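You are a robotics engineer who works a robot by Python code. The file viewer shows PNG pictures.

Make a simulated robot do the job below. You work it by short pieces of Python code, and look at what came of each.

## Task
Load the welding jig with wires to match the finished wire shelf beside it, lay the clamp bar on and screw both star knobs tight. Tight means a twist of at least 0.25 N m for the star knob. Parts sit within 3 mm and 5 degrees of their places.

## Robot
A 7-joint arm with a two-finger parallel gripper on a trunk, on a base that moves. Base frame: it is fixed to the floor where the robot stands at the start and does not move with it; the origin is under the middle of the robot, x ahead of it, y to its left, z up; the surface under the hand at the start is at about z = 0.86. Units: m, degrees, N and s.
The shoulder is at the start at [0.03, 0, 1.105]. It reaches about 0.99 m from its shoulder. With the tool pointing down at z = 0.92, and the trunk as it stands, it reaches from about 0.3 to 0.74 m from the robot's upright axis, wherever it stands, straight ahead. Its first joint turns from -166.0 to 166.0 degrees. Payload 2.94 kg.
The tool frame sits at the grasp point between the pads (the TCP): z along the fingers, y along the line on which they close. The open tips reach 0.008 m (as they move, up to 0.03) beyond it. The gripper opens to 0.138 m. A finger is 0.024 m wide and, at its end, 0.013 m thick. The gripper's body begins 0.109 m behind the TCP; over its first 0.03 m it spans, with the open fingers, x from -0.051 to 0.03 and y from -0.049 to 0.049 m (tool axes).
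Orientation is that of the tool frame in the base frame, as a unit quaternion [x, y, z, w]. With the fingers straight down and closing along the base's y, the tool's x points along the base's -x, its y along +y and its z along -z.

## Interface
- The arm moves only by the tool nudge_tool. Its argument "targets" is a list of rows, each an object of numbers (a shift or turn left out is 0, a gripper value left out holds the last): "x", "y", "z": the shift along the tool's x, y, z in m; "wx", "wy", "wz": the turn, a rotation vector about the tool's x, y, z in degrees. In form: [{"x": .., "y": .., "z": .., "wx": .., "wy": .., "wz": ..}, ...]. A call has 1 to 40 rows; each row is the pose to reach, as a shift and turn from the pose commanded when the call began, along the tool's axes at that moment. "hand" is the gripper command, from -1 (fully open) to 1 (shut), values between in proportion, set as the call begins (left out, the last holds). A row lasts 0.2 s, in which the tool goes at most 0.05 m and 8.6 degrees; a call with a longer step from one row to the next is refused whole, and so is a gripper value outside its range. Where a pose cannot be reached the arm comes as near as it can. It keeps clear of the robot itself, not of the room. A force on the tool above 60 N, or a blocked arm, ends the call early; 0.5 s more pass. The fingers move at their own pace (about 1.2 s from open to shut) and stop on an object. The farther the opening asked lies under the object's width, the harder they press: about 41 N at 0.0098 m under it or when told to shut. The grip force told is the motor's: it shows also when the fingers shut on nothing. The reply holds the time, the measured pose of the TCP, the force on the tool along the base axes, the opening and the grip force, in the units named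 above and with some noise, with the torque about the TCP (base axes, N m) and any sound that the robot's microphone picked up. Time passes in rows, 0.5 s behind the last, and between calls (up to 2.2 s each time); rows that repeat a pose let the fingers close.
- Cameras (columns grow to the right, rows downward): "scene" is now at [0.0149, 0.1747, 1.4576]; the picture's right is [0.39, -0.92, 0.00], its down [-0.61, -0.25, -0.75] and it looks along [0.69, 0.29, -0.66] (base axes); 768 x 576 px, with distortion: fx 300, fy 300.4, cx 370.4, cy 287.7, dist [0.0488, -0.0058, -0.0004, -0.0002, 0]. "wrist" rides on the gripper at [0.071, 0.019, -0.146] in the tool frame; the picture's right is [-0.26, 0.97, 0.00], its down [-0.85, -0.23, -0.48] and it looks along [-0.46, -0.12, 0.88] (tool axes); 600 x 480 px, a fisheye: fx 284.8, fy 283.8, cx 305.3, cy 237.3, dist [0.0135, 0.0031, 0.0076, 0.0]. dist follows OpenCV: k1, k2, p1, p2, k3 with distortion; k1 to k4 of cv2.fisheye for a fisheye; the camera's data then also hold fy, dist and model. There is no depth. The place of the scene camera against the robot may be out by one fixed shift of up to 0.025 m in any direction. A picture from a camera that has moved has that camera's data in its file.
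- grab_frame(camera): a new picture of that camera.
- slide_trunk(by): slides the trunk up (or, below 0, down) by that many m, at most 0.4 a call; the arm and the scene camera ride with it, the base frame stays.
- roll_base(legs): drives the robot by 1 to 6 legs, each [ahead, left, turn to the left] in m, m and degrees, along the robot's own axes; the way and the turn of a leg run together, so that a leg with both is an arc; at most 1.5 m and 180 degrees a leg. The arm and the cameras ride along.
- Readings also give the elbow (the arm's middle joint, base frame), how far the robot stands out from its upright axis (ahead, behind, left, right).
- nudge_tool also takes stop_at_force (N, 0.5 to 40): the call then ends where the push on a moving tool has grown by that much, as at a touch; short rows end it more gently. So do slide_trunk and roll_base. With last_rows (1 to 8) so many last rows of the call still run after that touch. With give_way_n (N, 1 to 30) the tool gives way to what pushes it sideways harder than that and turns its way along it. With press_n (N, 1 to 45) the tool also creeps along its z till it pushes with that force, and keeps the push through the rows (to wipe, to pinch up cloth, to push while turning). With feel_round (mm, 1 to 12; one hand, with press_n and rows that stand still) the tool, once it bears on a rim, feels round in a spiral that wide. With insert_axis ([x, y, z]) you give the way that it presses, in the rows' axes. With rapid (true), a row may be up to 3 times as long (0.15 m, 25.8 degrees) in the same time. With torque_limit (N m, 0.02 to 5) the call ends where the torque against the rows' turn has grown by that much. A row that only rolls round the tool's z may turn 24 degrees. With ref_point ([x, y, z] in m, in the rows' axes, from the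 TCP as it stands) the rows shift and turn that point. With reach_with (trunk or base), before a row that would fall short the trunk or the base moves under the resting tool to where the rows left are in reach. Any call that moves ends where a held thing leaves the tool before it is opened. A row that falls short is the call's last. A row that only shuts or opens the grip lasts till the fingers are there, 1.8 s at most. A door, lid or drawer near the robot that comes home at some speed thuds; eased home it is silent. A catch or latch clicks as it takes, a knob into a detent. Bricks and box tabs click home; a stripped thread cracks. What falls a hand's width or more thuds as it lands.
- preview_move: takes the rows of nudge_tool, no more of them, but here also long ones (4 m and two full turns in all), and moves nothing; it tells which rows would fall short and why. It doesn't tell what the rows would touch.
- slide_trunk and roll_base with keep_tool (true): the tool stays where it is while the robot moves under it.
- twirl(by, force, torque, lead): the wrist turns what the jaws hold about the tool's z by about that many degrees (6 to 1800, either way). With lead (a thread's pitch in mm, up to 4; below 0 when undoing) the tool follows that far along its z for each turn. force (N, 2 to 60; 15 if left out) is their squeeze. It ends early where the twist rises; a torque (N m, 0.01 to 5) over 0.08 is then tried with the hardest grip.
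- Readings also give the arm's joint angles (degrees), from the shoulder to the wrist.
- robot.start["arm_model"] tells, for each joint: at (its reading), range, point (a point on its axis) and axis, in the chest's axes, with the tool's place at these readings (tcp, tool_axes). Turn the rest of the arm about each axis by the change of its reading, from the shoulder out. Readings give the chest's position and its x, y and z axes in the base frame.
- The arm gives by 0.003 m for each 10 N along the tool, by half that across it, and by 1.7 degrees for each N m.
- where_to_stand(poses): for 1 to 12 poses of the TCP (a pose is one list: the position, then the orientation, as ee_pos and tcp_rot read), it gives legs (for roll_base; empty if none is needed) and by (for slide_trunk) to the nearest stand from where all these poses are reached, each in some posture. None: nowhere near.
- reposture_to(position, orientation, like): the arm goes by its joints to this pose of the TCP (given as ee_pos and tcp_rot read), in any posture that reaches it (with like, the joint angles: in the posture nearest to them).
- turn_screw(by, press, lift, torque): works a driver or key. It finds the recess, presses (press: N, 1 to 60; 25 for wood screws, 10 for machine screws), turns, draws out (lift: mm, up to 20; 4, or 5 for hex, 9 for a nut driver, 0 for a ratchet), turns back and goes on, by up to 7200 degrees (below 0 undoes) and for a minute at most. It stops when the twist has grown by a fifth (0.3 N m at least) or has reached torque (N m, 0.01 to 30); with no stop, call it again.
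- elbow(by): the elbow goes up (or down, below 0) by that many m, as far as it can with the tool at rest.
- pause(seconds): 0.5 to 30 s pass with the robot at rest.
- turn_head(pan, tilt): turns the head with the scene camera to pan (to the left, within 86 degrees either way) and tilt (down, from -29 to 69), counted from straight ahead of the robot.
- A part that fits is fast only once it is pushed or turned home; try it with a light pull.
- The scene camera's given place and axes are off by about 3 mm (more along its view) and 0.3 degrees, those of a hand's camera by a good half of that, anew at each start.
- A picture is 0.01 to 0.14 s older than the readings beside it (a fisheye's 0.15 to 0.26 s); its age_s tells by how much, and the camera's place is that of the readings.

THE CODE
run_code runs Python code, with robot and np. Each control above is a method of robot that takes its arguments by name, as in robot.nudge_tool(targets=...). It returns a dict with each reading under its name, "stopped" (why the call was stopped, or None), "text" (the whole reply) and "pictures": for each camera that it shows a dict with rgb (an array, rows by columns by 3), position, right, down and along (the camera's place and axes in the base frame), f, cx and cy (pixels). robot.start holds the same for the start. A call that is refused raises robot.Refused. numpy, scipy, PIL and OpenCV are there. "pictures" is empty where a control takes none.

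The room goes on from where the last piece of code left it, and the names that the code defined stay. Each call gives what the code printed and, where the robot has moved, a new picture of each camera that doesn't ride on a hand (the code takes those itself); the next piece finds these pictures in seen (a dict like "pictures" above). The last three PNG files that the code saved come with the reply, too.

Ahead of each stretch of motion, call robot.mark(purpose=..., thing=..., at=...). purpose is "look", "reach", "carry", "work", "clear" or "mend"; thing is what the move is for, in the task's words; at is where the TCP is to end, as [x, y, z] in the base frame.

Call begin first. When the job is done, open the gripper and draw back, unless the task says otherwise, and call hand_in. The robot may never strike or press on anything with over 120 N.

Request:
begin()

```text
The code runs in /workdir/runs/start0.
clock: 0.0
ee_pos: [0.4193, 0.1057, 1.2189]
tcp_rot: [0.0, 1.0, 0.0, -0.001]
force: [0.3, 0.7, 0.1]
ft_torque: [0.01, 0.01, 0.01]
gripper_width: 0.1379
grip_force: 0.1
joint angles: [7.0, 3.2, 23.5, 88.0, -1.3, 89.0, 16.5]
elbow: [0.0857, 0.0074, 1.4617]
trunk travel left (down, up): [-0.325, 0.129]
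robot x, y, heading: [-0.0017, -0.0006, -0.0]
stands out: [0.47, 0.283, 0.283, 0.283]
chest position: [-0.0002, 0.0009, 1.1051]
chest axes: [[1.0, 0.0, 0.0], [0.0, 1.0, 0.0], [0.0, 0.0, 1.0]]
head pan, tilt: [22.7, 41.3]
at 0 s; pictures: scene
```

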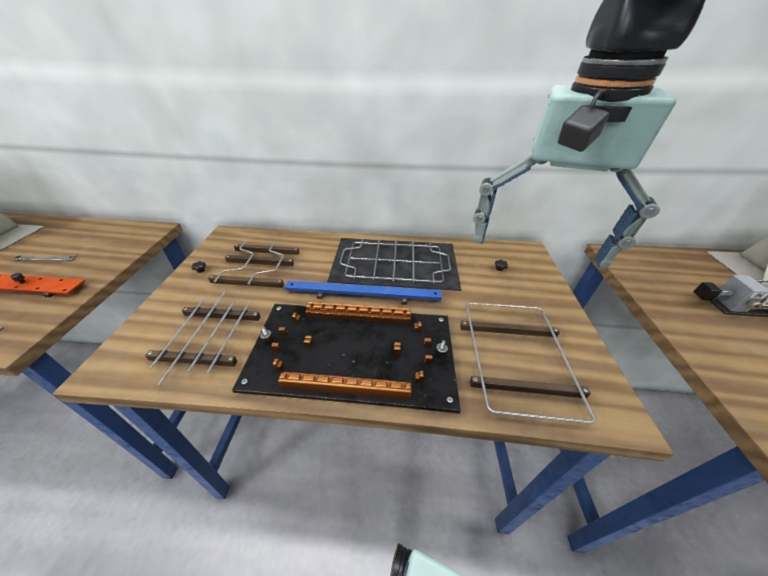

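```python
import cv2, os
from PIL import Image
s=robot.start
for k,v in s.items():
    if k!='pictures': print(k, v)
for c,p in s['pictures'].items():
    print(c,{k:(v if k!='rgb' else v.shape) for k,v in p.items()})
print(os.getcwd(), os.listdir('.'))
im=s['pictures']['scene']['rgb']
crop=im[210:450,130:630]
Image.fromarray(cv2.resize(crop,None,fx=3.5,fy=3.5,interpolation=cv2.INTER_CUBIC)).save('a.png')
w=robot.grab_frame(camera='wrist')
print(w.keys())
p=w['pictures']['wrist']
print({k:(v if k!='rgb' else v.shape) for k,v in p.items()})
Image.fromarray(cv2.resize(p['rgb'],None,fx=2,fy=2,interpolation=cv2.INTER_CUBIC)).save('b.png')
```

```text
stopped None
text clock: 0.0
ee_pos: [0.4193, 0.1057, 1.2189]
tcp_rot: [0.0, 1.0, 0.0, -0.001]
force: [0.3, 0.7, 0.1]
ft_torque: [0.01, 0.01, 0.01]
gripper_width: 0.1379
grip_force: 0.1
joint angles: [7.0, 3.2, 23.5, 88.0, -1.3, 89.0, 16.5]
elbow: [0.0857, 0.0074, 1.4617]
trunk travel left (down, up): [-0.325, 0.129]
robot x, y, heading: [-0.0017, -0.0006, -0.0]
stands out: [0.47, 0.283, 0.283, 0.283]
chest position: [-0.0002, 0.0009, 1.1051]
chest axes: [[1.0, 0.0, 0.0], [0.0, 1.0, 0.0], [0.0, 0.0, 1.0]]
head pan, tilt: [22.7, 41.3]
clock 0.0
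ee_pos [0.4193, 0.1057, 1.2189]
tcp_rot [0.0, 1.0, 0.0, -0.001]
force [0.3, 0.7, 0.1]
ft_torque [0.01, 0.01, 0.01]
gripper_width 0.1379
grip_force 0.1
joint angles [7.0, 3.2, 23.5, 88.0, -1.3, 89.0, 16.5]
elbow [0.0857, 0.0074, 1.4617]
trunk travel left (down, up) [-0.325, 0.129]
robot x, y, heading [-0.0017, -0.0006, -0.0]
stands out [0.47, 0.283, 0.283, 0.283]
chest position [-0.0002, 0.0009, 1.1051]
chest axes [[1.0, 0.0, 0.0], [0.0, 1.0, 0.0], [0.0, 0.0, 1.0]]
head pan, tilt [22.7, 41.3]
arm_model {'at': [7.0, 3.24, 23.49, 88.0, -1.29, 89.03, 16.48], 'range': [[-164.0, 164.0], [-84.0, 118.0], [-147.0, 147.0], [2.0, 147.0], [-164.0, 164.0], [-115.0, 115.0], [-172.0, 172.0]], 'point': [[0.03, 0.0, -0.14], [0.03, 0.0, 0.0], [0.0361, -0.0007, 0.1078], [0.083, 0.0072, 0.3576], [0.1911, 0.0384, 0.3899], [0.4193, 0.1059, 0.3859], [0.4193, 0.1059, 0.3159]], 'axis': [[0.0, 0.0, -1.0], [0.1219, 0.9925, 0.0], [0.0562, -0.0069, 0.9984], [-0.2832, 0.9588, 0.0225], [0.9588, 0.2836, -0.017], [-0.2836, 0.9589, 0.0], [0.0, -0.0001, -1.0]], 'slides': [False, False, False, False, False, False, False], 'tcp': [0.4193, 0.1059, 0.1139], 'tool_axes': [[-1.0, 0.0, 0.0], [0.0, 1.0, -0.0001], [0.0, -0.0001, -1.0]]}
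scene {'position': array([0.0149, 0.1747, 1.4576]), 'right': array([ 0.3858, -0.9226,  0.    ]), 'down': array([-0.6094, -0.2548, -0.7508]), 'along': array([ 0.6927,  0.2896, -0.6605]), 'f': 300.0, 'cx': 370.4, 'cy': 287.7, 'fy': 300.4, 'dist': array([ 0.0488, -0.0058, -0.0004, -0.0002,  0.    ]), 'model': 'radial', 'age_s': 0.026, 'rgb': (576, 768, 3)}
wrist {'position': array([0.3495, 0.1241, 1.3648]), 'right': array([ 0.263 ,  0.9648, -0.0013]), 'down': array([ 0.849 , -0.2307,  0.4753]), 'along': array([ 0.4583, -0.1261, -0.8798]), 'f': 284.8, 'cx': 305.3, 'cy': 237.3, 'fy': 283.8, 'dist': array([0.0135, 0.0031, 0.0076, 0.    ]), 'model': 'fisheye', 'age_s': 0.209, 'rgb': (480, 600, 3)}
/workdir/runs/start0 ['now.json', '.link', '.new', '.mark', '.shown', 'printed.txt', 'pics']
dict_keys(['stopped', 'text', 'taken', 'pictures'])
{'position': array([0.3495, 0.1241, 1.3648]), 'right': array([ 0.263 ,  0.9648, -0.0013]), 'down': array([ 0.849 , -0.2307,  0.4753]), 'along': array([ 0.4583, -0.1261, -0.8798]), 'f': 284.8, 'cx': 305.3, 'cy': 237.3, 'fy': 283.8, 'dist': array([0.0135, 0.0031, 0.0076, 0.    ]), 'model': 'fisheye', 'age_s': 0.209, 'rgb': (480, 600, 3)}
at 0 s; pictures: a.png, b.png
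```

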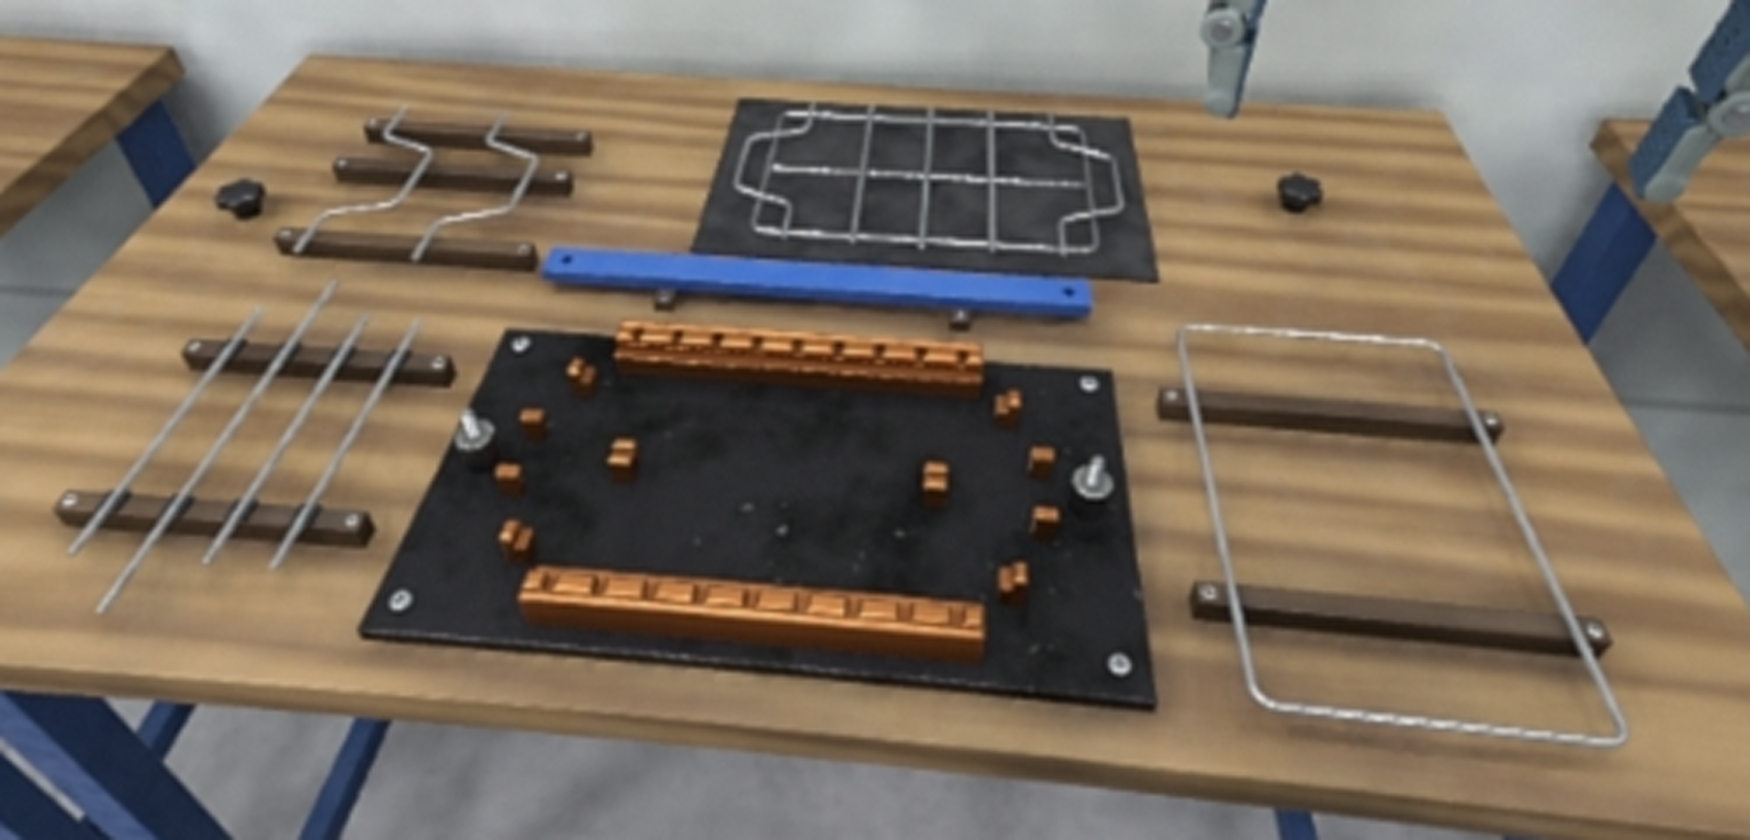

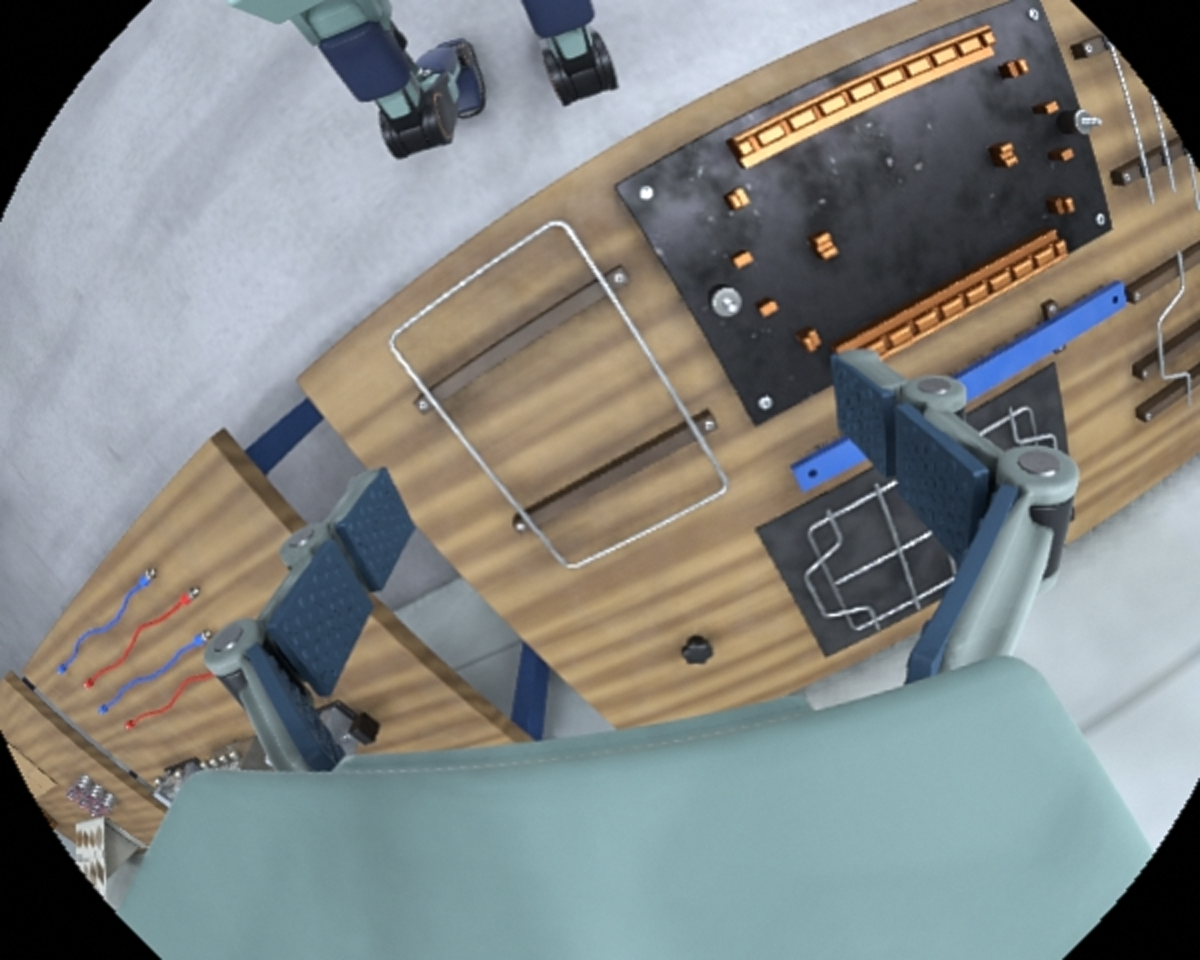

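```python
from scipy.spatial.transform import Rotation as Rot
from scipy.optimize import least_squares
def Rcam(p):
    R=np.array([p['right'],p['down'],p['along']],float)
    u,s_,vt=np.linalg.svd(R); return u@vt
def proj(p,P):
    P=np.asarray(P,float); sh=P.shape[:-1]; P=P.reshape(-1,3)
    C=(P-p['position'])@Rcam(p).T
    d=p['dist']
    if p['model']=='fisheye':
        r=np.hypot(C[:,0],C[:,1])+1e-12; th=np.arctan2(r,C[:,2])
        td=th*(1+d[0]*th**2+d[1]*th**4+d[2]*th**6+d[3]*th**8)
        x=td*C[:,0]/r; y=td*C[:,1]/r
    else:
        a=C[:,0]/C[:,2]; b=C[:,1]/C[:,2]; r2=a*a+b*b
        k=1+d[0]*r2+d[1]*r2**2+d[4]*r2**3
        x=a*k+2*d[2]*a*b+d[3]*(r2+2*a*a); y=b*k+d[2]*(r2+2*b*b)+2*d[3]*a*b
    return np.stack([p['f']*x+p['cx'],p['fy']*y+p['cy']],-1).reshape(sh+(2,))
def ray(p,uv):
    uv=np.asarray(uv,float).reshape(-1,2)
    d=p['dist']
    x=(uv[:,0]-p['cx'])/p['f']; y=(uv[:,1]-p['cy'])/p['fy']
    if p['model']=='fisheye':
        td=np.hypot(x,y)+1e-12; th=td.copy()
        for i in range(30):
            f=th*(1+d[0]*th**2+d[1]*th**4+d[2]*th**6+d[3]*th**8)-td
            df=1+3*d[0]*th**2+5*d[1]*th**4+7*d[2]*th**6+9*d[3]*th**8
            th-=f/df
        C=np.stack([np.sin(th)*x/td,np.sin(th)*y/td,np.cos(th)],-1)
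    else:
        K=np.array([[p['f'],0,p['cx']],[0,p['fy'],p['cy']],[0,0,1]])
        n=cv2.undistortPoints(uv.reshape(-1,1,2),K,np.array(d)).reshape(-1,2)
        C=np.c_[n,np.ones(len(n))]; C/=np.linalg.norm(C,axis=1)[:,None]
    return C@Rcam(p)
def onz(p,uv,z):
    r=ray(p,uv); t=(z-p['position'][2])/r[:,2]
    return (p['position']+r*t[:,None]).squeeze()
def tri(obs):
    A=np.zeros((3,3));b=np.zeros(3)
    for p,uv in obs:
        r=ray(p,uv)[0]; M=np.eye(3)-np.outer(r,r); A+=M;b+=M@p['position']
    X=np.linalg.solve(A,b)
    return X,[np.round(proj(p,X)-np.array(uv),2) for p,uv in obs]
def grab(cam,n=8):
    ps=[robot.grab_frame(camera=cam)['pictures'][cam] for i in range(n)]
    p=dict(ps[-1]); p['rgb']=np.mean([q['rgb'].astype(np.float32) for q in ps],0)
    for k in ['position','right','down','along']: p[k]=np.mean([q[k] for q in ps],0)
    p['sd']=float(np.std([q['rgb'].astype(np.float32) for q in ps],0).mean())
    p['psd']=np.std([q['position'] for q in ps],0)
    return p
def save(im,name): Image.fromarray(np.clip(im,0,255).astype(np.uint8)).save(name)
def crop(p,x0,y0,x1,y1,k,name=None,gamma=1.0,grid=20):
    im=p['rgb'].astype(np.float32)
    xs=x0+np.arange(int((x1-x0)*k))/k; ys=y0+np.arange(int((y1-y0)*k))/k
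    X,Y=np.meshgrid(xs,ys)
    o=cv2.remap(im,X.astype(np.float32),Y.astype(np.float32),cv2.INTER_CUBIC)
    o=(np.clip(o/255,0,1)**gamma*255).astype(np.uint8).copy()
    if grid:
        for x in range(int(np.ceil(x0/grid))*grid,int(x1),grid):
            cv2.line(o,(int((x-x0)*k),0),(int((x-x0)*k),8),(255,255,0),1); cv2.putText(o,str(x),(int((x-x0)*k)-12,20),0,0.4,(255,255,0),1)
        for y in range(int(np.ceil(y0/grid))*grid,int(y1),grid):
            cv2.line(o,(0,int((y-y0)*k)),(8,int((y-y0)*k)),(255,255,0),1); cv2.putText(o,str(y),(10,int((y-y0)*k)+4),0,0.4,(255,255,0),1)
    if name: save(o,name)
    return o
S0=grab('scene',12); W0=grab('wrist',12)
print(S0['sd'],W0['sd'],S0['psd'],W0['psd'])
for nm,uv in dict(tFL=(54,395),tFR=(672,455),tBL=(218,226),tBR=(542,242),jFL=(233,390),jFR=(460,411),jBL=(275,304),jBR=(448,316)).items():
    print(nm,onz(S0,uv,0.86).round(4))
crop(S0,225,275,475,420,6,'a.png',0.8)
crop(S0,320,228,470,298,10,'b.png',0.8)
crop(W0,295,0,575,225,5,'c.png',0.8)
```

```text
0.7166327238082886 4.843997478485107 [1.73472348e-18 5.55111512e-17 4.44089210e-16] [0.00000000e+00 2.77555756e-17 4.44089210e-16]
tFL [0.0778 0.912  0.86  ]
tFR [ 0.4316 -0.237   0.86  ]
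tBL [0.7468 1.1187 0.86  ]
tBR [ 1.1063 -0.0344  0.86  ]
jFL [0.2205 0.581  0.86  ]
jFR [0.3612 0.1213 0.86  ]
jBL [0.4732 0.6586 0.86  ]
jBR [0.6157 0.1975 0.86  ]
at 0 s; pictures: a.png, b.png, c.png
```

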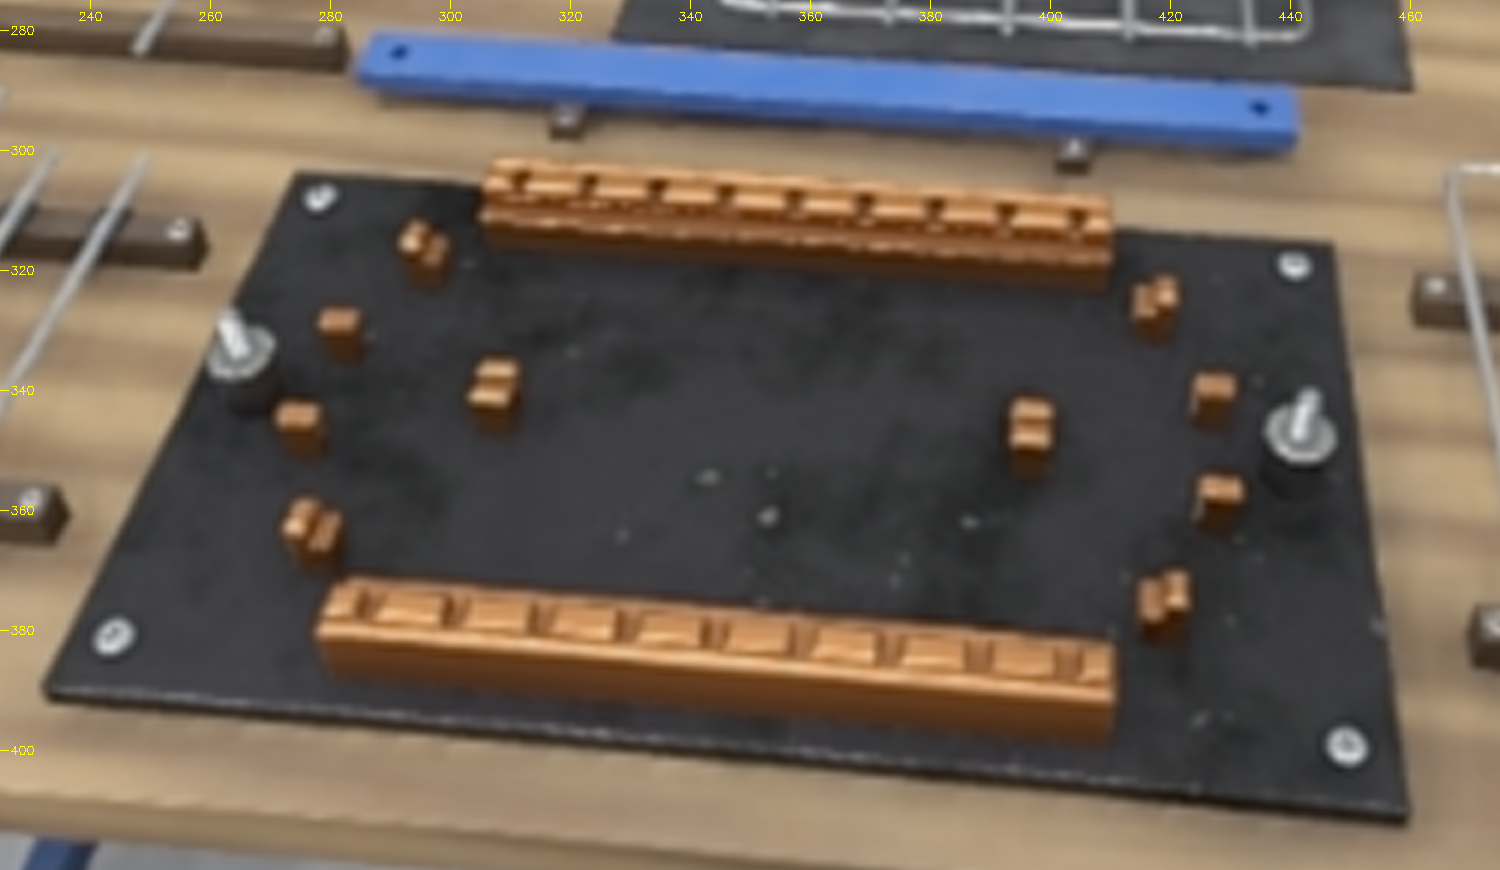

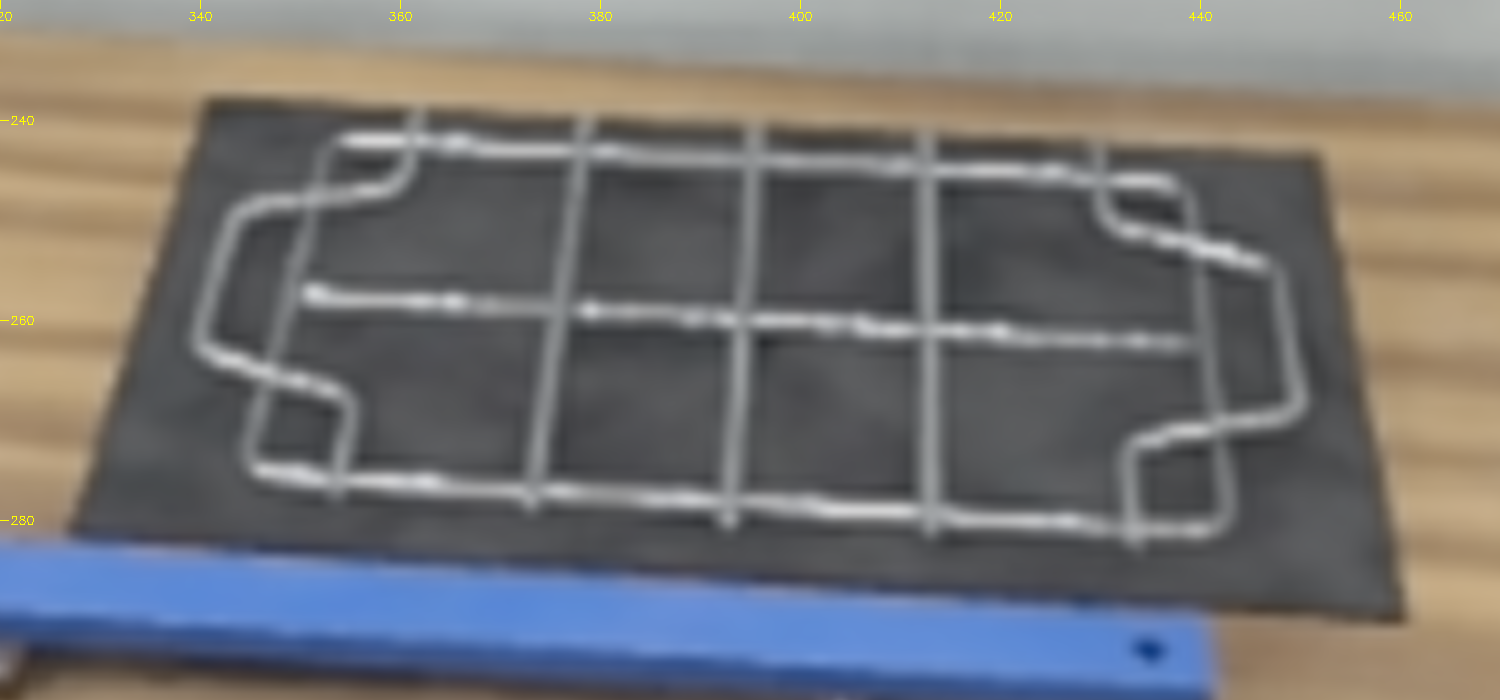

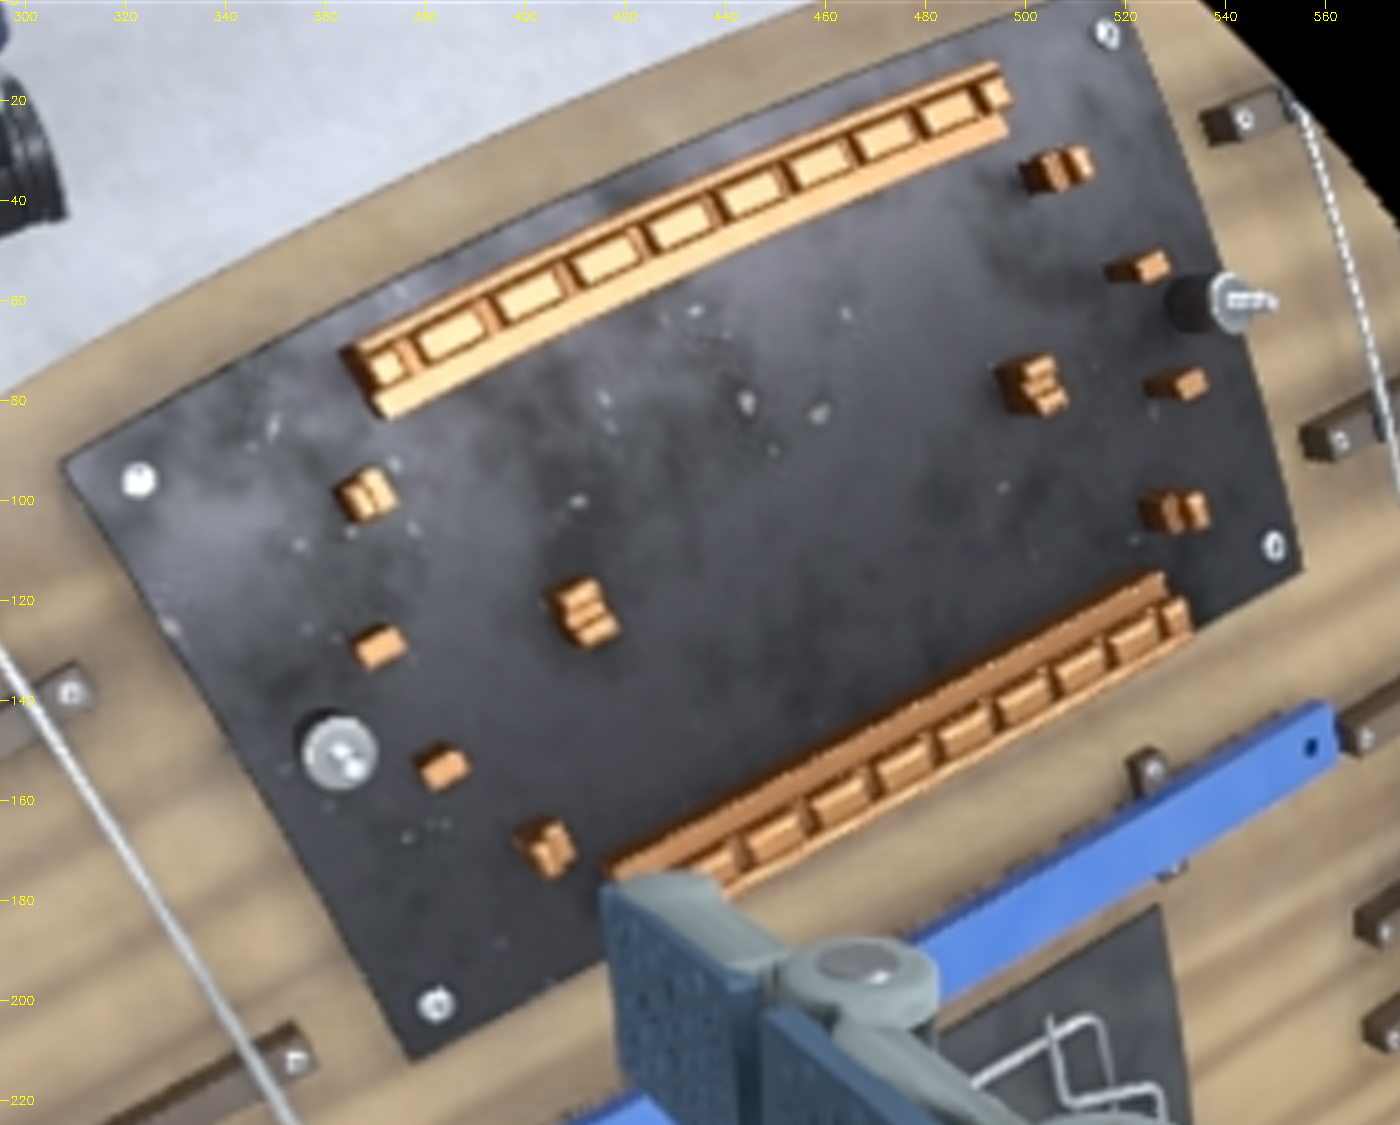

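```python
def sp(x,y): return (225+x/6,275+y/6)
def wp(x,y): return (295+x/5,y/5)
pairs=dict(
 scrFR=(sp(1346,746),wp(139,480)), scrFL=(sp(113,636),wp(1107,33)), scrBL=(sp(319,196),wp(1274,546)), scrBR=(sp(1294,265),wp(436,1005)),
 cFR=(sp(1409,810),wp(62,463)), cBR=(sp(1334,243),wp(414,1062)), cBL=(sp(296,172),wp(1303,570)),
 pR1=(sp(1220,487),wp(381,647)), pR2=(sp(1214,384),wp(445,767)), pL1=(sp(298,413),wp(1152,266)), pL2=(sp(340,319),wp(1191,382)),
 wR=(sp(1300,433),wp(340,752)), wL=(sp(240,352),wp(1234,302)), tipR=(sp(1310,396),wp(354,767)), tipL=(sp(229,315),wp(1271,302)),
 holeL=(sp(400,53),wp(1311,747)), spot=(sp(768,516),wp(747,402)), spot2=(sp(709,476),wp(819,413)), spot3=(sp(970,521),wp(578,501)), barsupL=(sp(567,116),wp(1153,768)))
for k,(a,b) in pairs.items():
    X,e=tri([(S0,a),(W0,b)]); print(k,X.round(4),e)
TH=np.radians(17.1); O=np.array([0.417,0.389,0.0])
def Tm(): return np.array([[np.cos(TH),-np.sin(TH),0],[np.sin(TH),np.cos(TH),0],[0,0,1]])
def t2b(P): return np.asarray(P,float)@Tm().T+O
def b2t(P): return (np.asarray(P,float)-O)@Tm()
def ortho(p,z,a0,a1,b0,b1,ppm,name=None,gamma=0.8,grid=0.05,marks=None):
    # up = +a, left = +b
    bs=b1-np.arange(int((b1-b0)*ppm))/ppm; as_=a1-np.arange(int((a1-a0)*ppm))/ppm
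    B,A=np.meshgrid(bs,as_)
    uv=proj(p,t2b(np.stack([A,B,np.full_like(A,z)],-1))).astype(np.float32)
    o=cv2.remap(p['rgb'].astype(np.float32),uv[...,0],uv[...,1],cv2.INTER_CUBIC)
    o=(np.clip(o/255,0,1)**gamma*255).astype(np.uint8).copy()
    if grid:
        for i in range(int(np.ceil(b0/grid)),int(np.floor(b1/grid))+1):
            x=int(round((b1-i*grid)*ppm)); cv2.line(o,(x,0),(x,10),(255,255,0),1); cv2.putText(o,'%d'%round(i*grid*1000),(x-14,24),0,0.45,(255,255,0),1)
        for i in range(int(np.ceil(a0/grid)),int(np.floor(a1/grid))+1):
            y=int(round((a1-i*grid)*ppm)); cv2.line(o,(0,y),(10,y),(255,255,0),1); cv2.putText(o,'%d'%round(i*grid*1000),(12,y+4),0,0.45,(255,255,0),1)
    if marks is not None:
        for m in marks:
            cv2.drawMarker(o,(int(round((b1-m[1])*ppm)),int(round((a1-m[0])*ppm))),(255,0,0),cv2.MARKER_CROSS,12,1)
    if name: save(o,name)
    return o
ortho(S0,0.88,-0.25,0.6,-0.62,0.62,1400,'a.png');
ortho(W0,0.88,-0.25,0.6,-0.62,0.62,1400,'b.png');
```

```text
scrFR [0.3558 0.1491 0.8965] [array([-0.57, -0.33]), array([-0.75,  0.05])]
scrFL [0.2362 0.5565 0.8848] [array([0.31, 0.43]), array([0.58, 0.1 ])]
scrBL [0.4436 0.6191 0.8849] [array([0.5 , 0.84]), array([1.14, 0.4 ])]
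scrBR [0.5562 0.2097 0.901 ] [array([0.27, 0.19]), array([0.45, 0.03])]
cFR [0.3442 0.1266 0.893 ] [array([-0.87, -0.47]), array([-1.08,  0.11])]
cBR [0.5764 0.1978 0.9001] [array([0.03, 0.02]), array([0.05, 0.  ])]
cBL [0.456  0.6417 0.8805] [array([0.43, 0.74]), array([0.98, 0.36])]
pR1 [0.424  0.2101 0.9168] [array([-0.02, -0.01]), array([-0.03, -0.  ])]
pR2 [0.4666 0.2231 0.9193] [array([0.2 , 0.14]), array([0.33, 0.02])]
pL1 [0.3287 0.541  0.9065] [array([0.46, 0.67]), array([0.96, 0.23])]
pL2 [0.3727 0.553  0.9081] [array([0.41, 0.63]), array([0.9 , 0.25])]
wR [0.4528 0.1888 0.9243] [array([-0.07, -0.05]), array([-0.11, -0.  ])]
wL [0.3426 0.5776 0.9107] [array([0.29, 0.46]), array([0.64, 0.17])]
tipR [0.4534 0.1888 0.945 ] [array([-0.17, -0.11]), array([-0.27, -0.01])]
tipL [0.3431 0.577  0.9317] [array([0.36, 0.58]), array([0.81, 0.23])]
holeL [0.5304 0.6331 0.8953] [array([0.43, 0.81]), array([1.06, 0.46])]
spot [0.3671 0.3638 0.8882] [array([0.2 , 0.22]), array([0.37, 0.05])]
spot2 [0.374  0.3916 0.8891] [array([0.28, 0.32]), array([0.54, 0.09])]
spot3 [0.3922 0.2929 0.8914] [array([0.14, 0.12]), array([0.24, 0.02])]
barsupL [0.53   0.5429 0.8869] [array([0.5 , 0.81]), array([1.16, 0.44])]
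at 0 s; pictures: a.png, b.png
```

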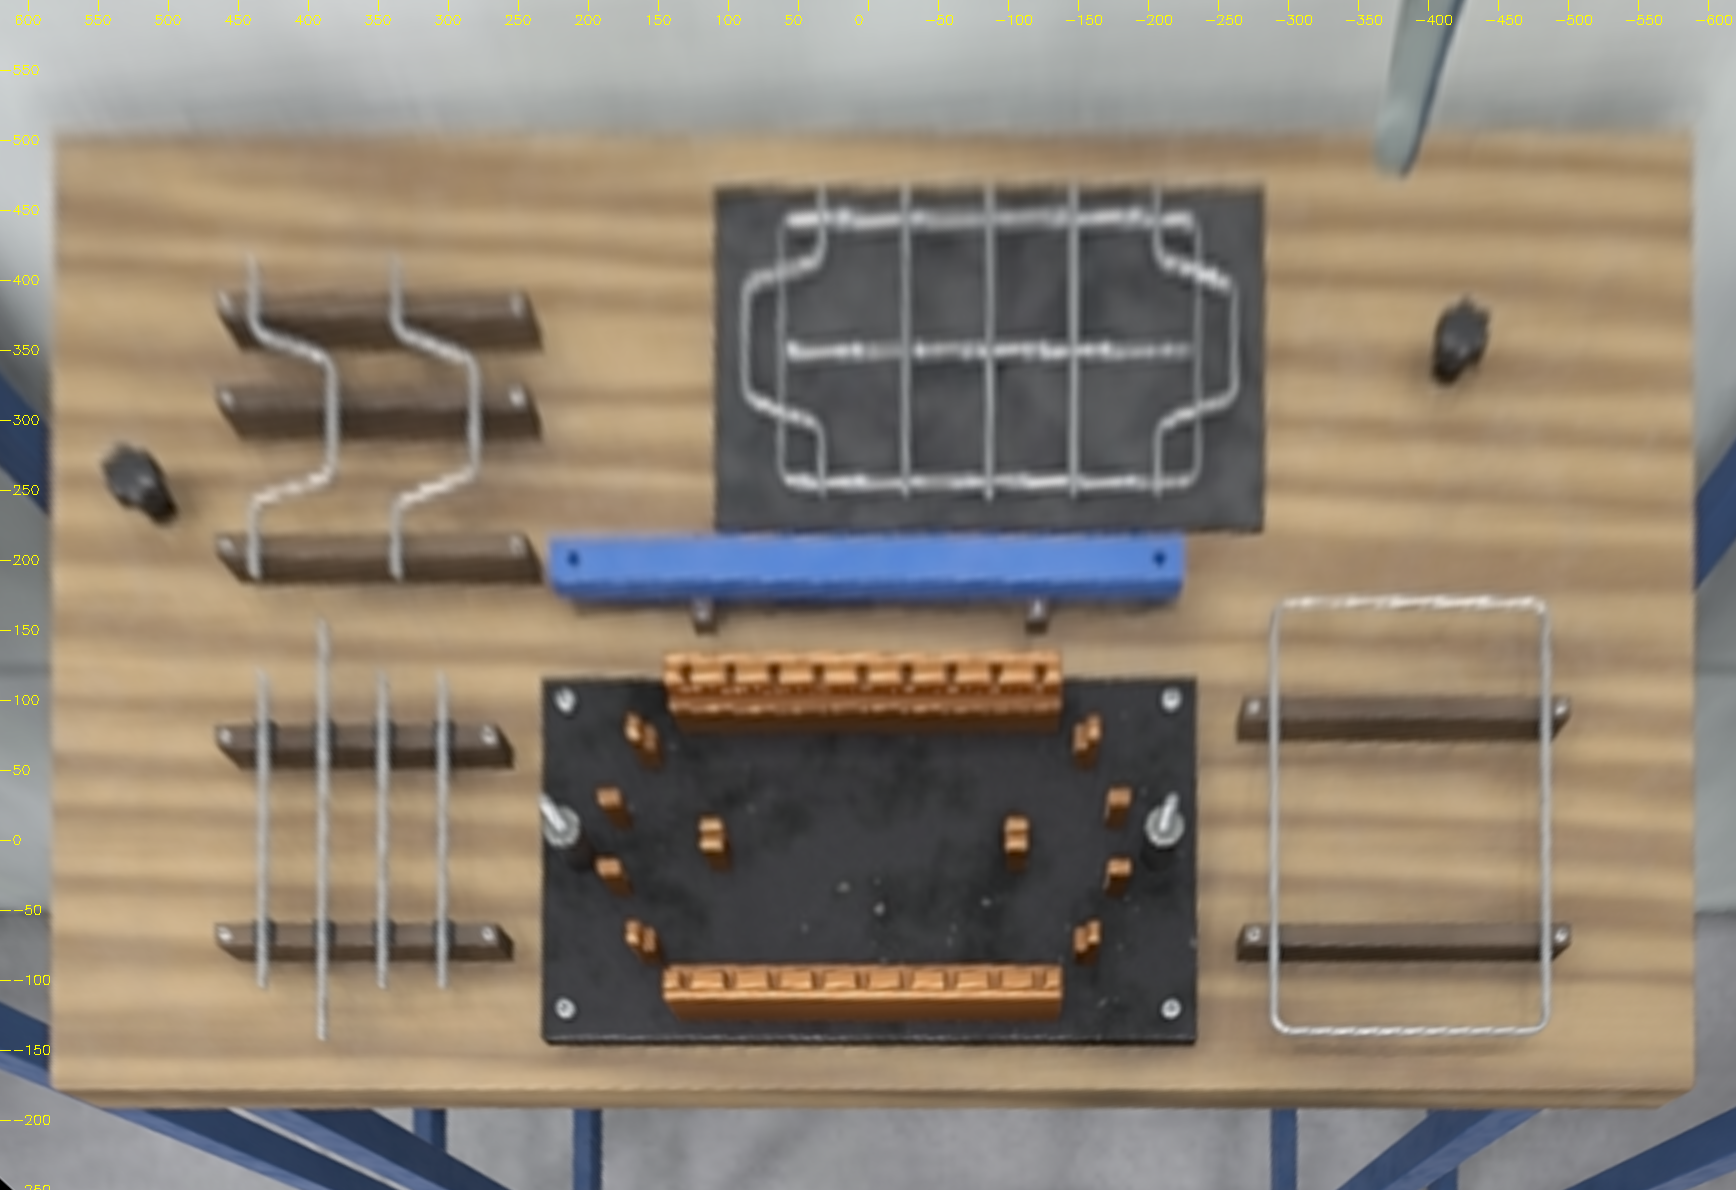

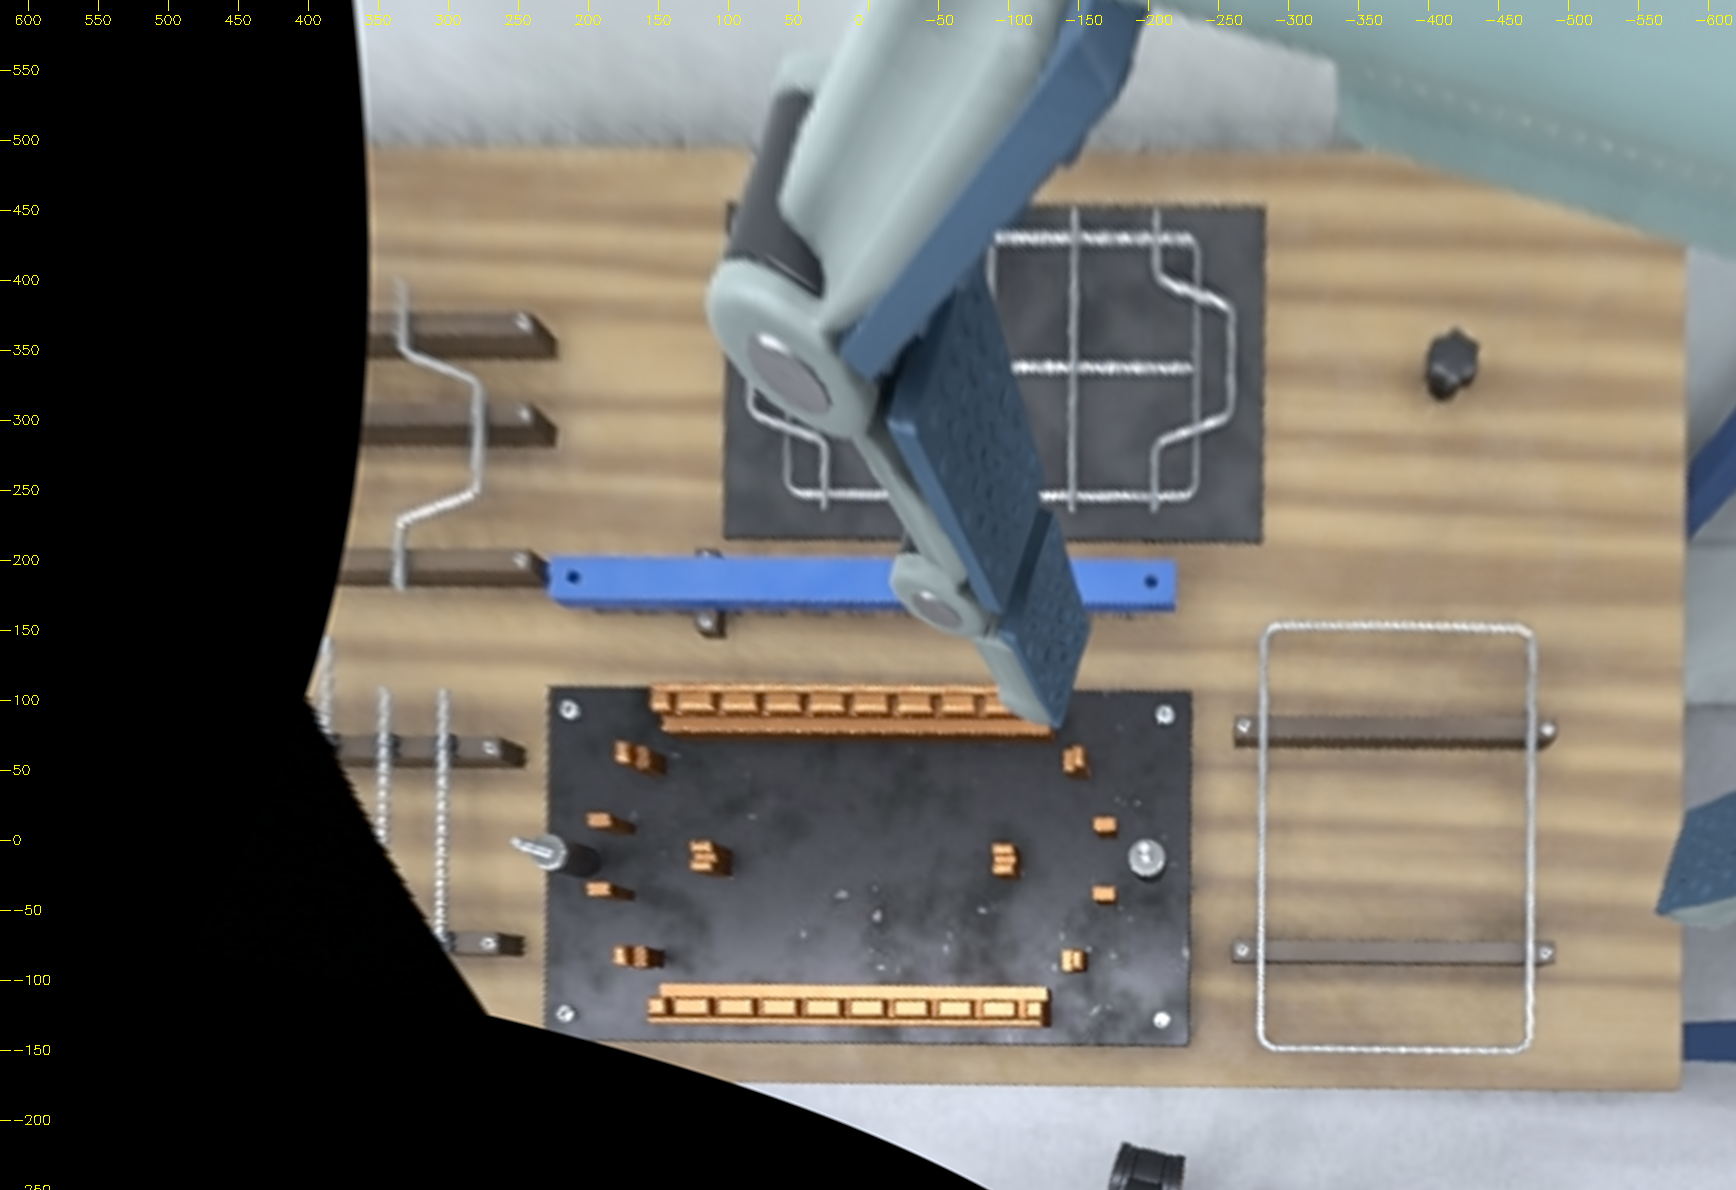

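```python
plate=['scrFR','scrFL','scrBL','scrBR']; plate2=['cFR','cBR','cBL','spot','spot2','spot3']
def adj(p,dp,dr):
    q=dict(p); q['position']=np.array(p['position'])+dp
    R=Rcam(p)@Rot.from_rotvec(dr).as_matrix().T
    q['right'],q['down'],q['along']=R; return q
keys=list(pairs)
X0={k:tri([(S0,pairs[k][0]),(W0,pairs[k][1])])[0] for k in keys}
def res(x):
    S=adj(S0,x[:3],x[3:6]); W=adj(W0,x[6:9],x[9:12]); r=[]
    P=dict(zip(keys,x[12:].reshape(-1,3)))
    for k in keys:
        r+=list((proj(S,P[k])-pairs[k][0])/0.3)+list((proj(W,P[k])-pairs[k][1])/0.3)
    for g in (plate,plate2,['pR1','pR2','pL1','pL2'],['wR','wL'],['tipR','tipL']):
        z=np.array([P[k][2] for k in g]); r+=list((z-z.mean())/0.0003)
    r+=list(x[:3]/0.015)+list(x[3:6]/0.005)+list(x[6:9]/0.002)+list(x[9:12]/0.003)
    r.append((np.mean([P[k][2] for k in plate2])-0.868)/0.01)
    return np.array(r)
sol=least_squares(res,np.r_[np.zeros(12),np.concatenate([X0[k] for k in keys])],x_scale=0.001)
print(sol.cost,sol.x[:12].round(4))
for k,P in zip(keys,sol.x[12:].reshape(-1,3)): print(k,b2t(P).round(4))
crop(W0,100,0,340,110,6,'a.png',0.8)
for uv in [(207,72),(292,45),(225,40)]: print(onz(W0,uv,0.0), onz(W0,uv,0.1),onz(W0,uv,0.6))
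def quat(yaw_t):
    # tool down; yaw_t = 0: fingers close along the bench's b axis, camera on the robot's side
    return (Rot.from_euler('z',np.degrees(TH)+yaw_t,degrees=True)*Rot.from_quat([0,1,0,0])).as_quat()
def pose(a,b,z,yaw): return list(t2b([a,b,z]))+list(quat(yaw))
for nm,ps in dict(kR=[pose(0.335,-0.41,0.91,0)],kL=[pose(0.24,0.51,0.91,0)],h=[pose(0.295,0.39,0.92,0),pose(0.295,0.29,0.92,0)],
    most=[pose(-0.15,-0.38,0.92,90),pose(0,0.43,0.92,0),pose(0,-0.205,0.95,0),pose(0,0.205,0.95,0),pose(0.185,0,0.92,90)]).items():
    r=robot.where_to_stand(poses=ps); print(nm,r['text'])
```

```text
6.348091819715155 [-0.0075  0.0058 -0.0084  0.002  -0.0002 -0.0058  0.0001 -0.0001  0.0001
  0.0009 -0.0009  0.0022]
scrFR [-0.1271 -0.2089  0.8731]
scrFL [-0.1239  0.2233  0.8731]
scrBL [0.0969 0.2219 0.873 ]
scrBR [ 0.094  -0.2108  0.873 ]
cFR [-0.1456 -0.2275  0.87  ]
cBR [ 0.1121 -0.2291  0.87  ]
cBL [0.1149 0.2392 0.8699]
pR1 [-0.0406 -0.1694  0.8941]
pR2 [ 0.007  -0.1696  0.8942]
pL1 [-0.0382  0.1811  0.8941]
pL2 [0.0092 0.1806 0.8942]
wR [-0.0171 -0.1995  0.899 ]
wL [-0.0137  0.2122  0.8989]
tipR [-0.0164 -0.1996  0.9203]
tipL [-0.0134  0.2115  0.9203]
holeL [0.1866 0.2102 0.8822]
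spot [-0.052 -0.001  0.87 ]
spot2 [-0.0365  0.0245  0.8701]
spot3 [-0.0476 -0.0778  0.87  ]
barsupL [0.161  0.1239 0.871 ]
[ 0.0895267  -0.28319476  0.        ] [ 0.10857515 -0.25335195  0.1       ] [ 0.20381742 -0.10413786  0.6       ]
[0.09691905 0.12933544 0.        ] [0.11542586 0.12895184 0.1       ] [0.20795992 0.12703381 0.6       ]
[-0.02810705 -0.15521124  0.        ] [-0.00043947 -0.13474588  0.1       ] [ 0.1378984  -0.03241908  0.6       ]
kR legs: [[0.3, 0.15, 0.0]]
by: -0.3
kL legs: [[0.0, 0.525, 0.0]]
by: 0.0
h legs: [[0.225, 0.525, 0.0], [0.0, 0.0, 15.0]]
by: -0.3
most legs: [[0.075, 0.3, 0.0]]
by: 0.0
at 0 s; pictures: scene, a.png
```

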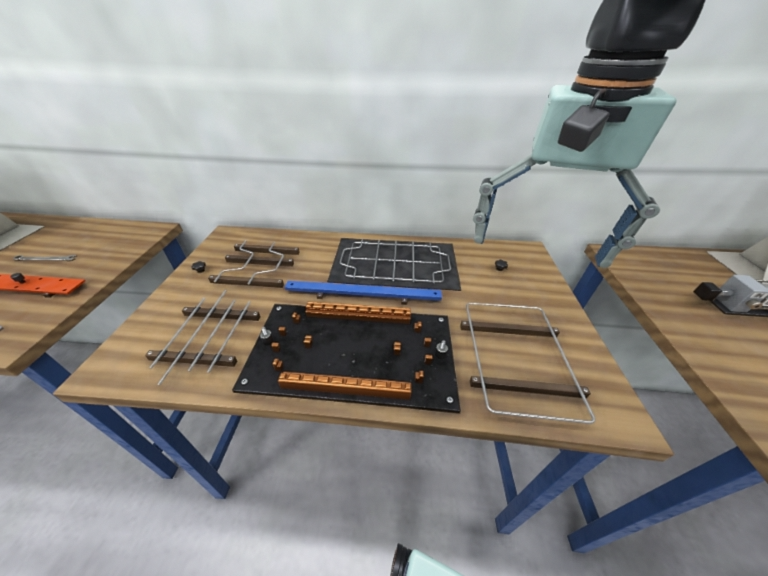

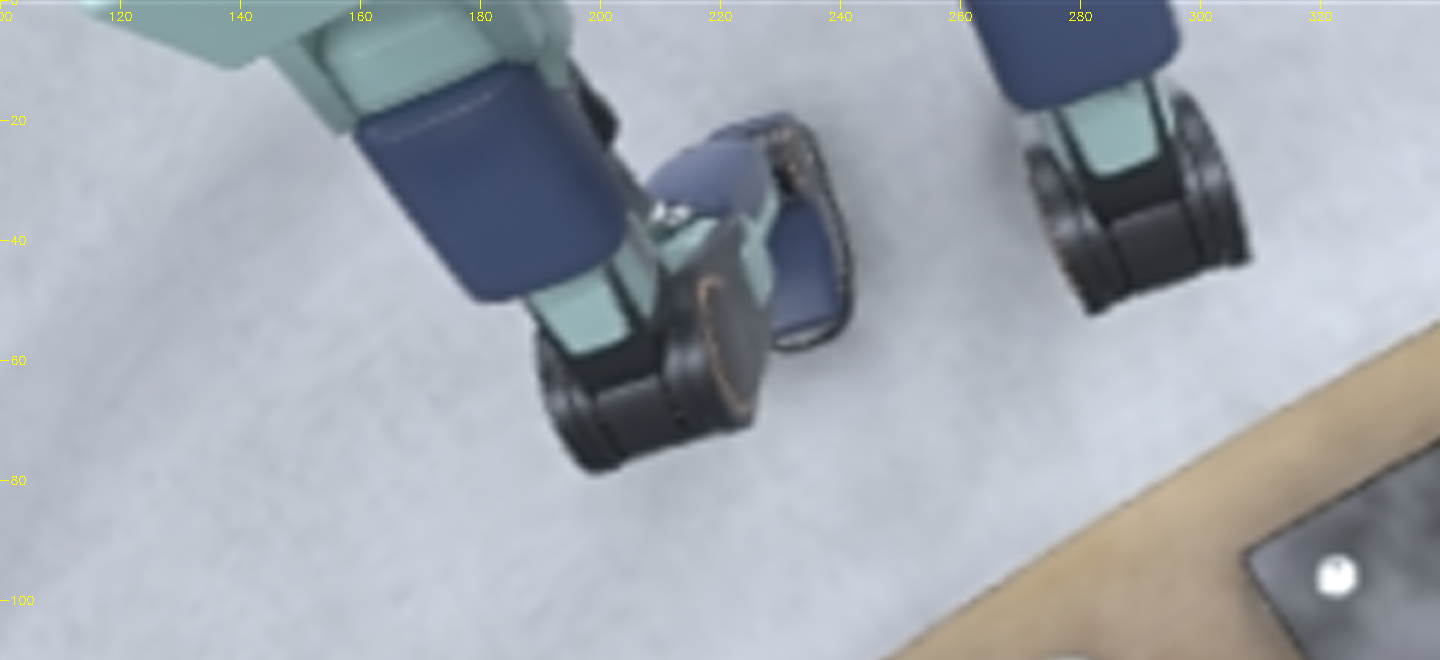

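```python
from scipy.spatial.transform import Slerp
import time, pickle
last=dict(robot.start)
def upd(r):
    global last
    if 'ee_pos' in r: last=r
    return r
def cur(): return np.array(last['ee_pos'],float), Rot.from_quat(last['tcp_rot'])
def Ry(yaw): return Rot.from_quat(quat(yaw))
def yaw_of(R):
    y=R.as_matrix()[:,1]; return np.degrees(np.arctan2(y[1],y[0])-np.pi/2-TH+np.pi)%360-180
def hand_of(w): return float(np.clip(1-2*w/0.138,-1,1))
def rows_from(poses,p0=None,R0=None):
    if p0 is None: p0,R0=cur()
    out=[]
    for p,R in poses:
        d=R0.inv().apply(np.asarray(p)-p0); w=(R0.inv()*R).as_rotvec(degrees=True)
        out.append(dict(x=float(d[0]),y=float(d[1]),z=float(d[2]),wx=float(w[0]),wy=float(w[1]),wz=float(w[2])))
    return out
def path(wps,v=0.04,w=7.5,blend=0.04,ramp=2.5,p0=None,R0=None):
    # wps: list of (pos, Rot); returns poses per row on a rounded, eased path
    if p0 is None: p0,R0=cur()
    P=[p0]+[np.asarray(q[0],float) for q in wps]; Rs=[R0]+[q[1] for q in wps]
    seg=[max(np.linalg.norm(P[i+1]-P[i])/v,np.degrees((Rs[i].inv()*Rs[i+1]).magnitude())/w,1e-3) for i in range(len(wps))]
    T=np.r_[0,np.cumsum(seg)]; N=2000; tt=np.linspace(0,T[-1],N)
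    PP=np.stack([np.interp(tt,T,np.array(P)[:,k]) for k in range(3)],-1)
    Q=Slerp(T,Rot.concatenate(Rs))(np.clip(tt,0,T[-1])).as_quat()
    for i in range(1,N):
        if Q[i]@Q[i-1]<0: Q[i]*=-1
    if len(wps)>1 and blend>0:
        h=int(min(blend/v,0.95*seg[0],0.95*seg[-1])/T[-1]*N)
        if h>1:
            def sm(A):
                pad=np.r_[2*A[0]-A[h:0:-1],A,2*A[-1]-A[-2:-h-2:-1]]
                k=np.ones(2*h+1)/(2*h+1)
                return np.stack([np.convolve(pad[:,j],k,'valid') for j in range(A.shape[1])],-1)
            PP=sm(PP); Q=sm(Q)
    L=T[-1]; rp=min(ramp,max(L,1.0)); n=int(np.ceil(L+rp))
    ts=np.linspace(0,n,1001); vel=np.clip(np.minimum(ts,n-ts)/rp,0,1); s_=np.cumsum(vel); s_=(s_-s_[0])/(s_[-1]-s_[0])
    idx=np.round(np.interp(np.arange(1,n+1),ts,s_)*(N-1)).astype(int)
    return [(PP[i],Rot.from_quat(Q[i])) for i in idx]
def show(r):
    p,R=cur(); z=R.as_matrix()[:,2]@Tm()
    print('t',r.get('clock'),'T',(b2t(p)*1000).round(1),'yaw %.2f'%yaw_of(R),'lean',np.degrees(z[:2]).round(2),'F',r.get('force'),'M',r.get('ft_torque'),'w',r.get('gripper_width'),'g',r.get('grip_force'),'q',r.get('joint angles'),'stop',r.get('stopped'))
    known=('clock','ee_pos','tcp_rot','force:','ft_torque','gripper_width','grip_force','joint angles','elbow','trunk travel','robot x','stands out','chest','head pan')
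    for l in r['text'].split('\n'):
        if not l.startswith(known): print('   |',l)
def go(wps,width=None,hold=0,v=0.04,w=7.5,blend=0.04,ramp=2.5,**kw):
    ps=path(wps,v,w,blend,ramp); ps=ps+[ps[-1]]*hold
    if width is not None: kw['hand']=hand_of(width)
    r=upd(robot.nudge_tool(targets=rows_from(ps),**kw)); show(r); return r
def TP(a,b,z,yaw): return (t2b([a,b,z]),Ry(yaw))
views={}
def snap(name,n=8,cam='wrist'):
    p=grab(cam,n); p['tcp'],p['Rt']=cur(); p['width']=last['gripper_width']; p['chest']=np.array(last['chest position']); p['base']=np.array(last['robot x, y, heading']); views[name]=p; return p
for nm,p in (('W0',W0),('S0',S0)):
    p['tcp'],p['Rt']=cur(); p['width']=0.138; p['chest']=np.array(last['chest position']); p['base']=np.array(last['robot x, y, heading']); views[nm]=p
robot.mark(purpose='reach',thing='wire frame',at=list(t2b([-0.15,-0.375,0.90])))
r=go([TP(-0.07,-0.28,1.0,-20)],width=0.035,hold=1)
print(r.keys(), r['pictures'].keys())
W1=snap('W1',12); S1=snap('S1',4,'scene')
crop(W1,0,0,600,480,2.5,'a.png',0.8,50)
ortho(W1,0.885,-0.17,0.17,-0.5,0.05,3000,'b.png',grid=0.02);
```

```text
t 2.1 T [ -69.6 -280.2  998.8] yaw -19.73 lean [0.29 0.14] F [-0.3, -0.3, -0.4] M [0.0, -0.01, -0.02] w 0.0347 g 0.2 q [5.0, 13.4, 21.5, 113.5, -5.9, 54.0, 22.0] stop None
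   | joints allow a turn about the tool's z of: [160.0, -240.0]
dict_keys(['stopped', 'text', 'clock', 'ee_pos', 'tcp_rot', 'force', 'ft_torque', 'gripper_width', 'grip_force', 'joint angles', 'elbow', "joints allow a turn about the tool's z of", 'trunk travel left (down, up)', 'robot x, y, heading', 'stands out', 'chest position', 'chest axes', 'head pan, tilt', 'pictures']) dict_keys([])
at 2 s; pictures: scene, a.png, b.png
```

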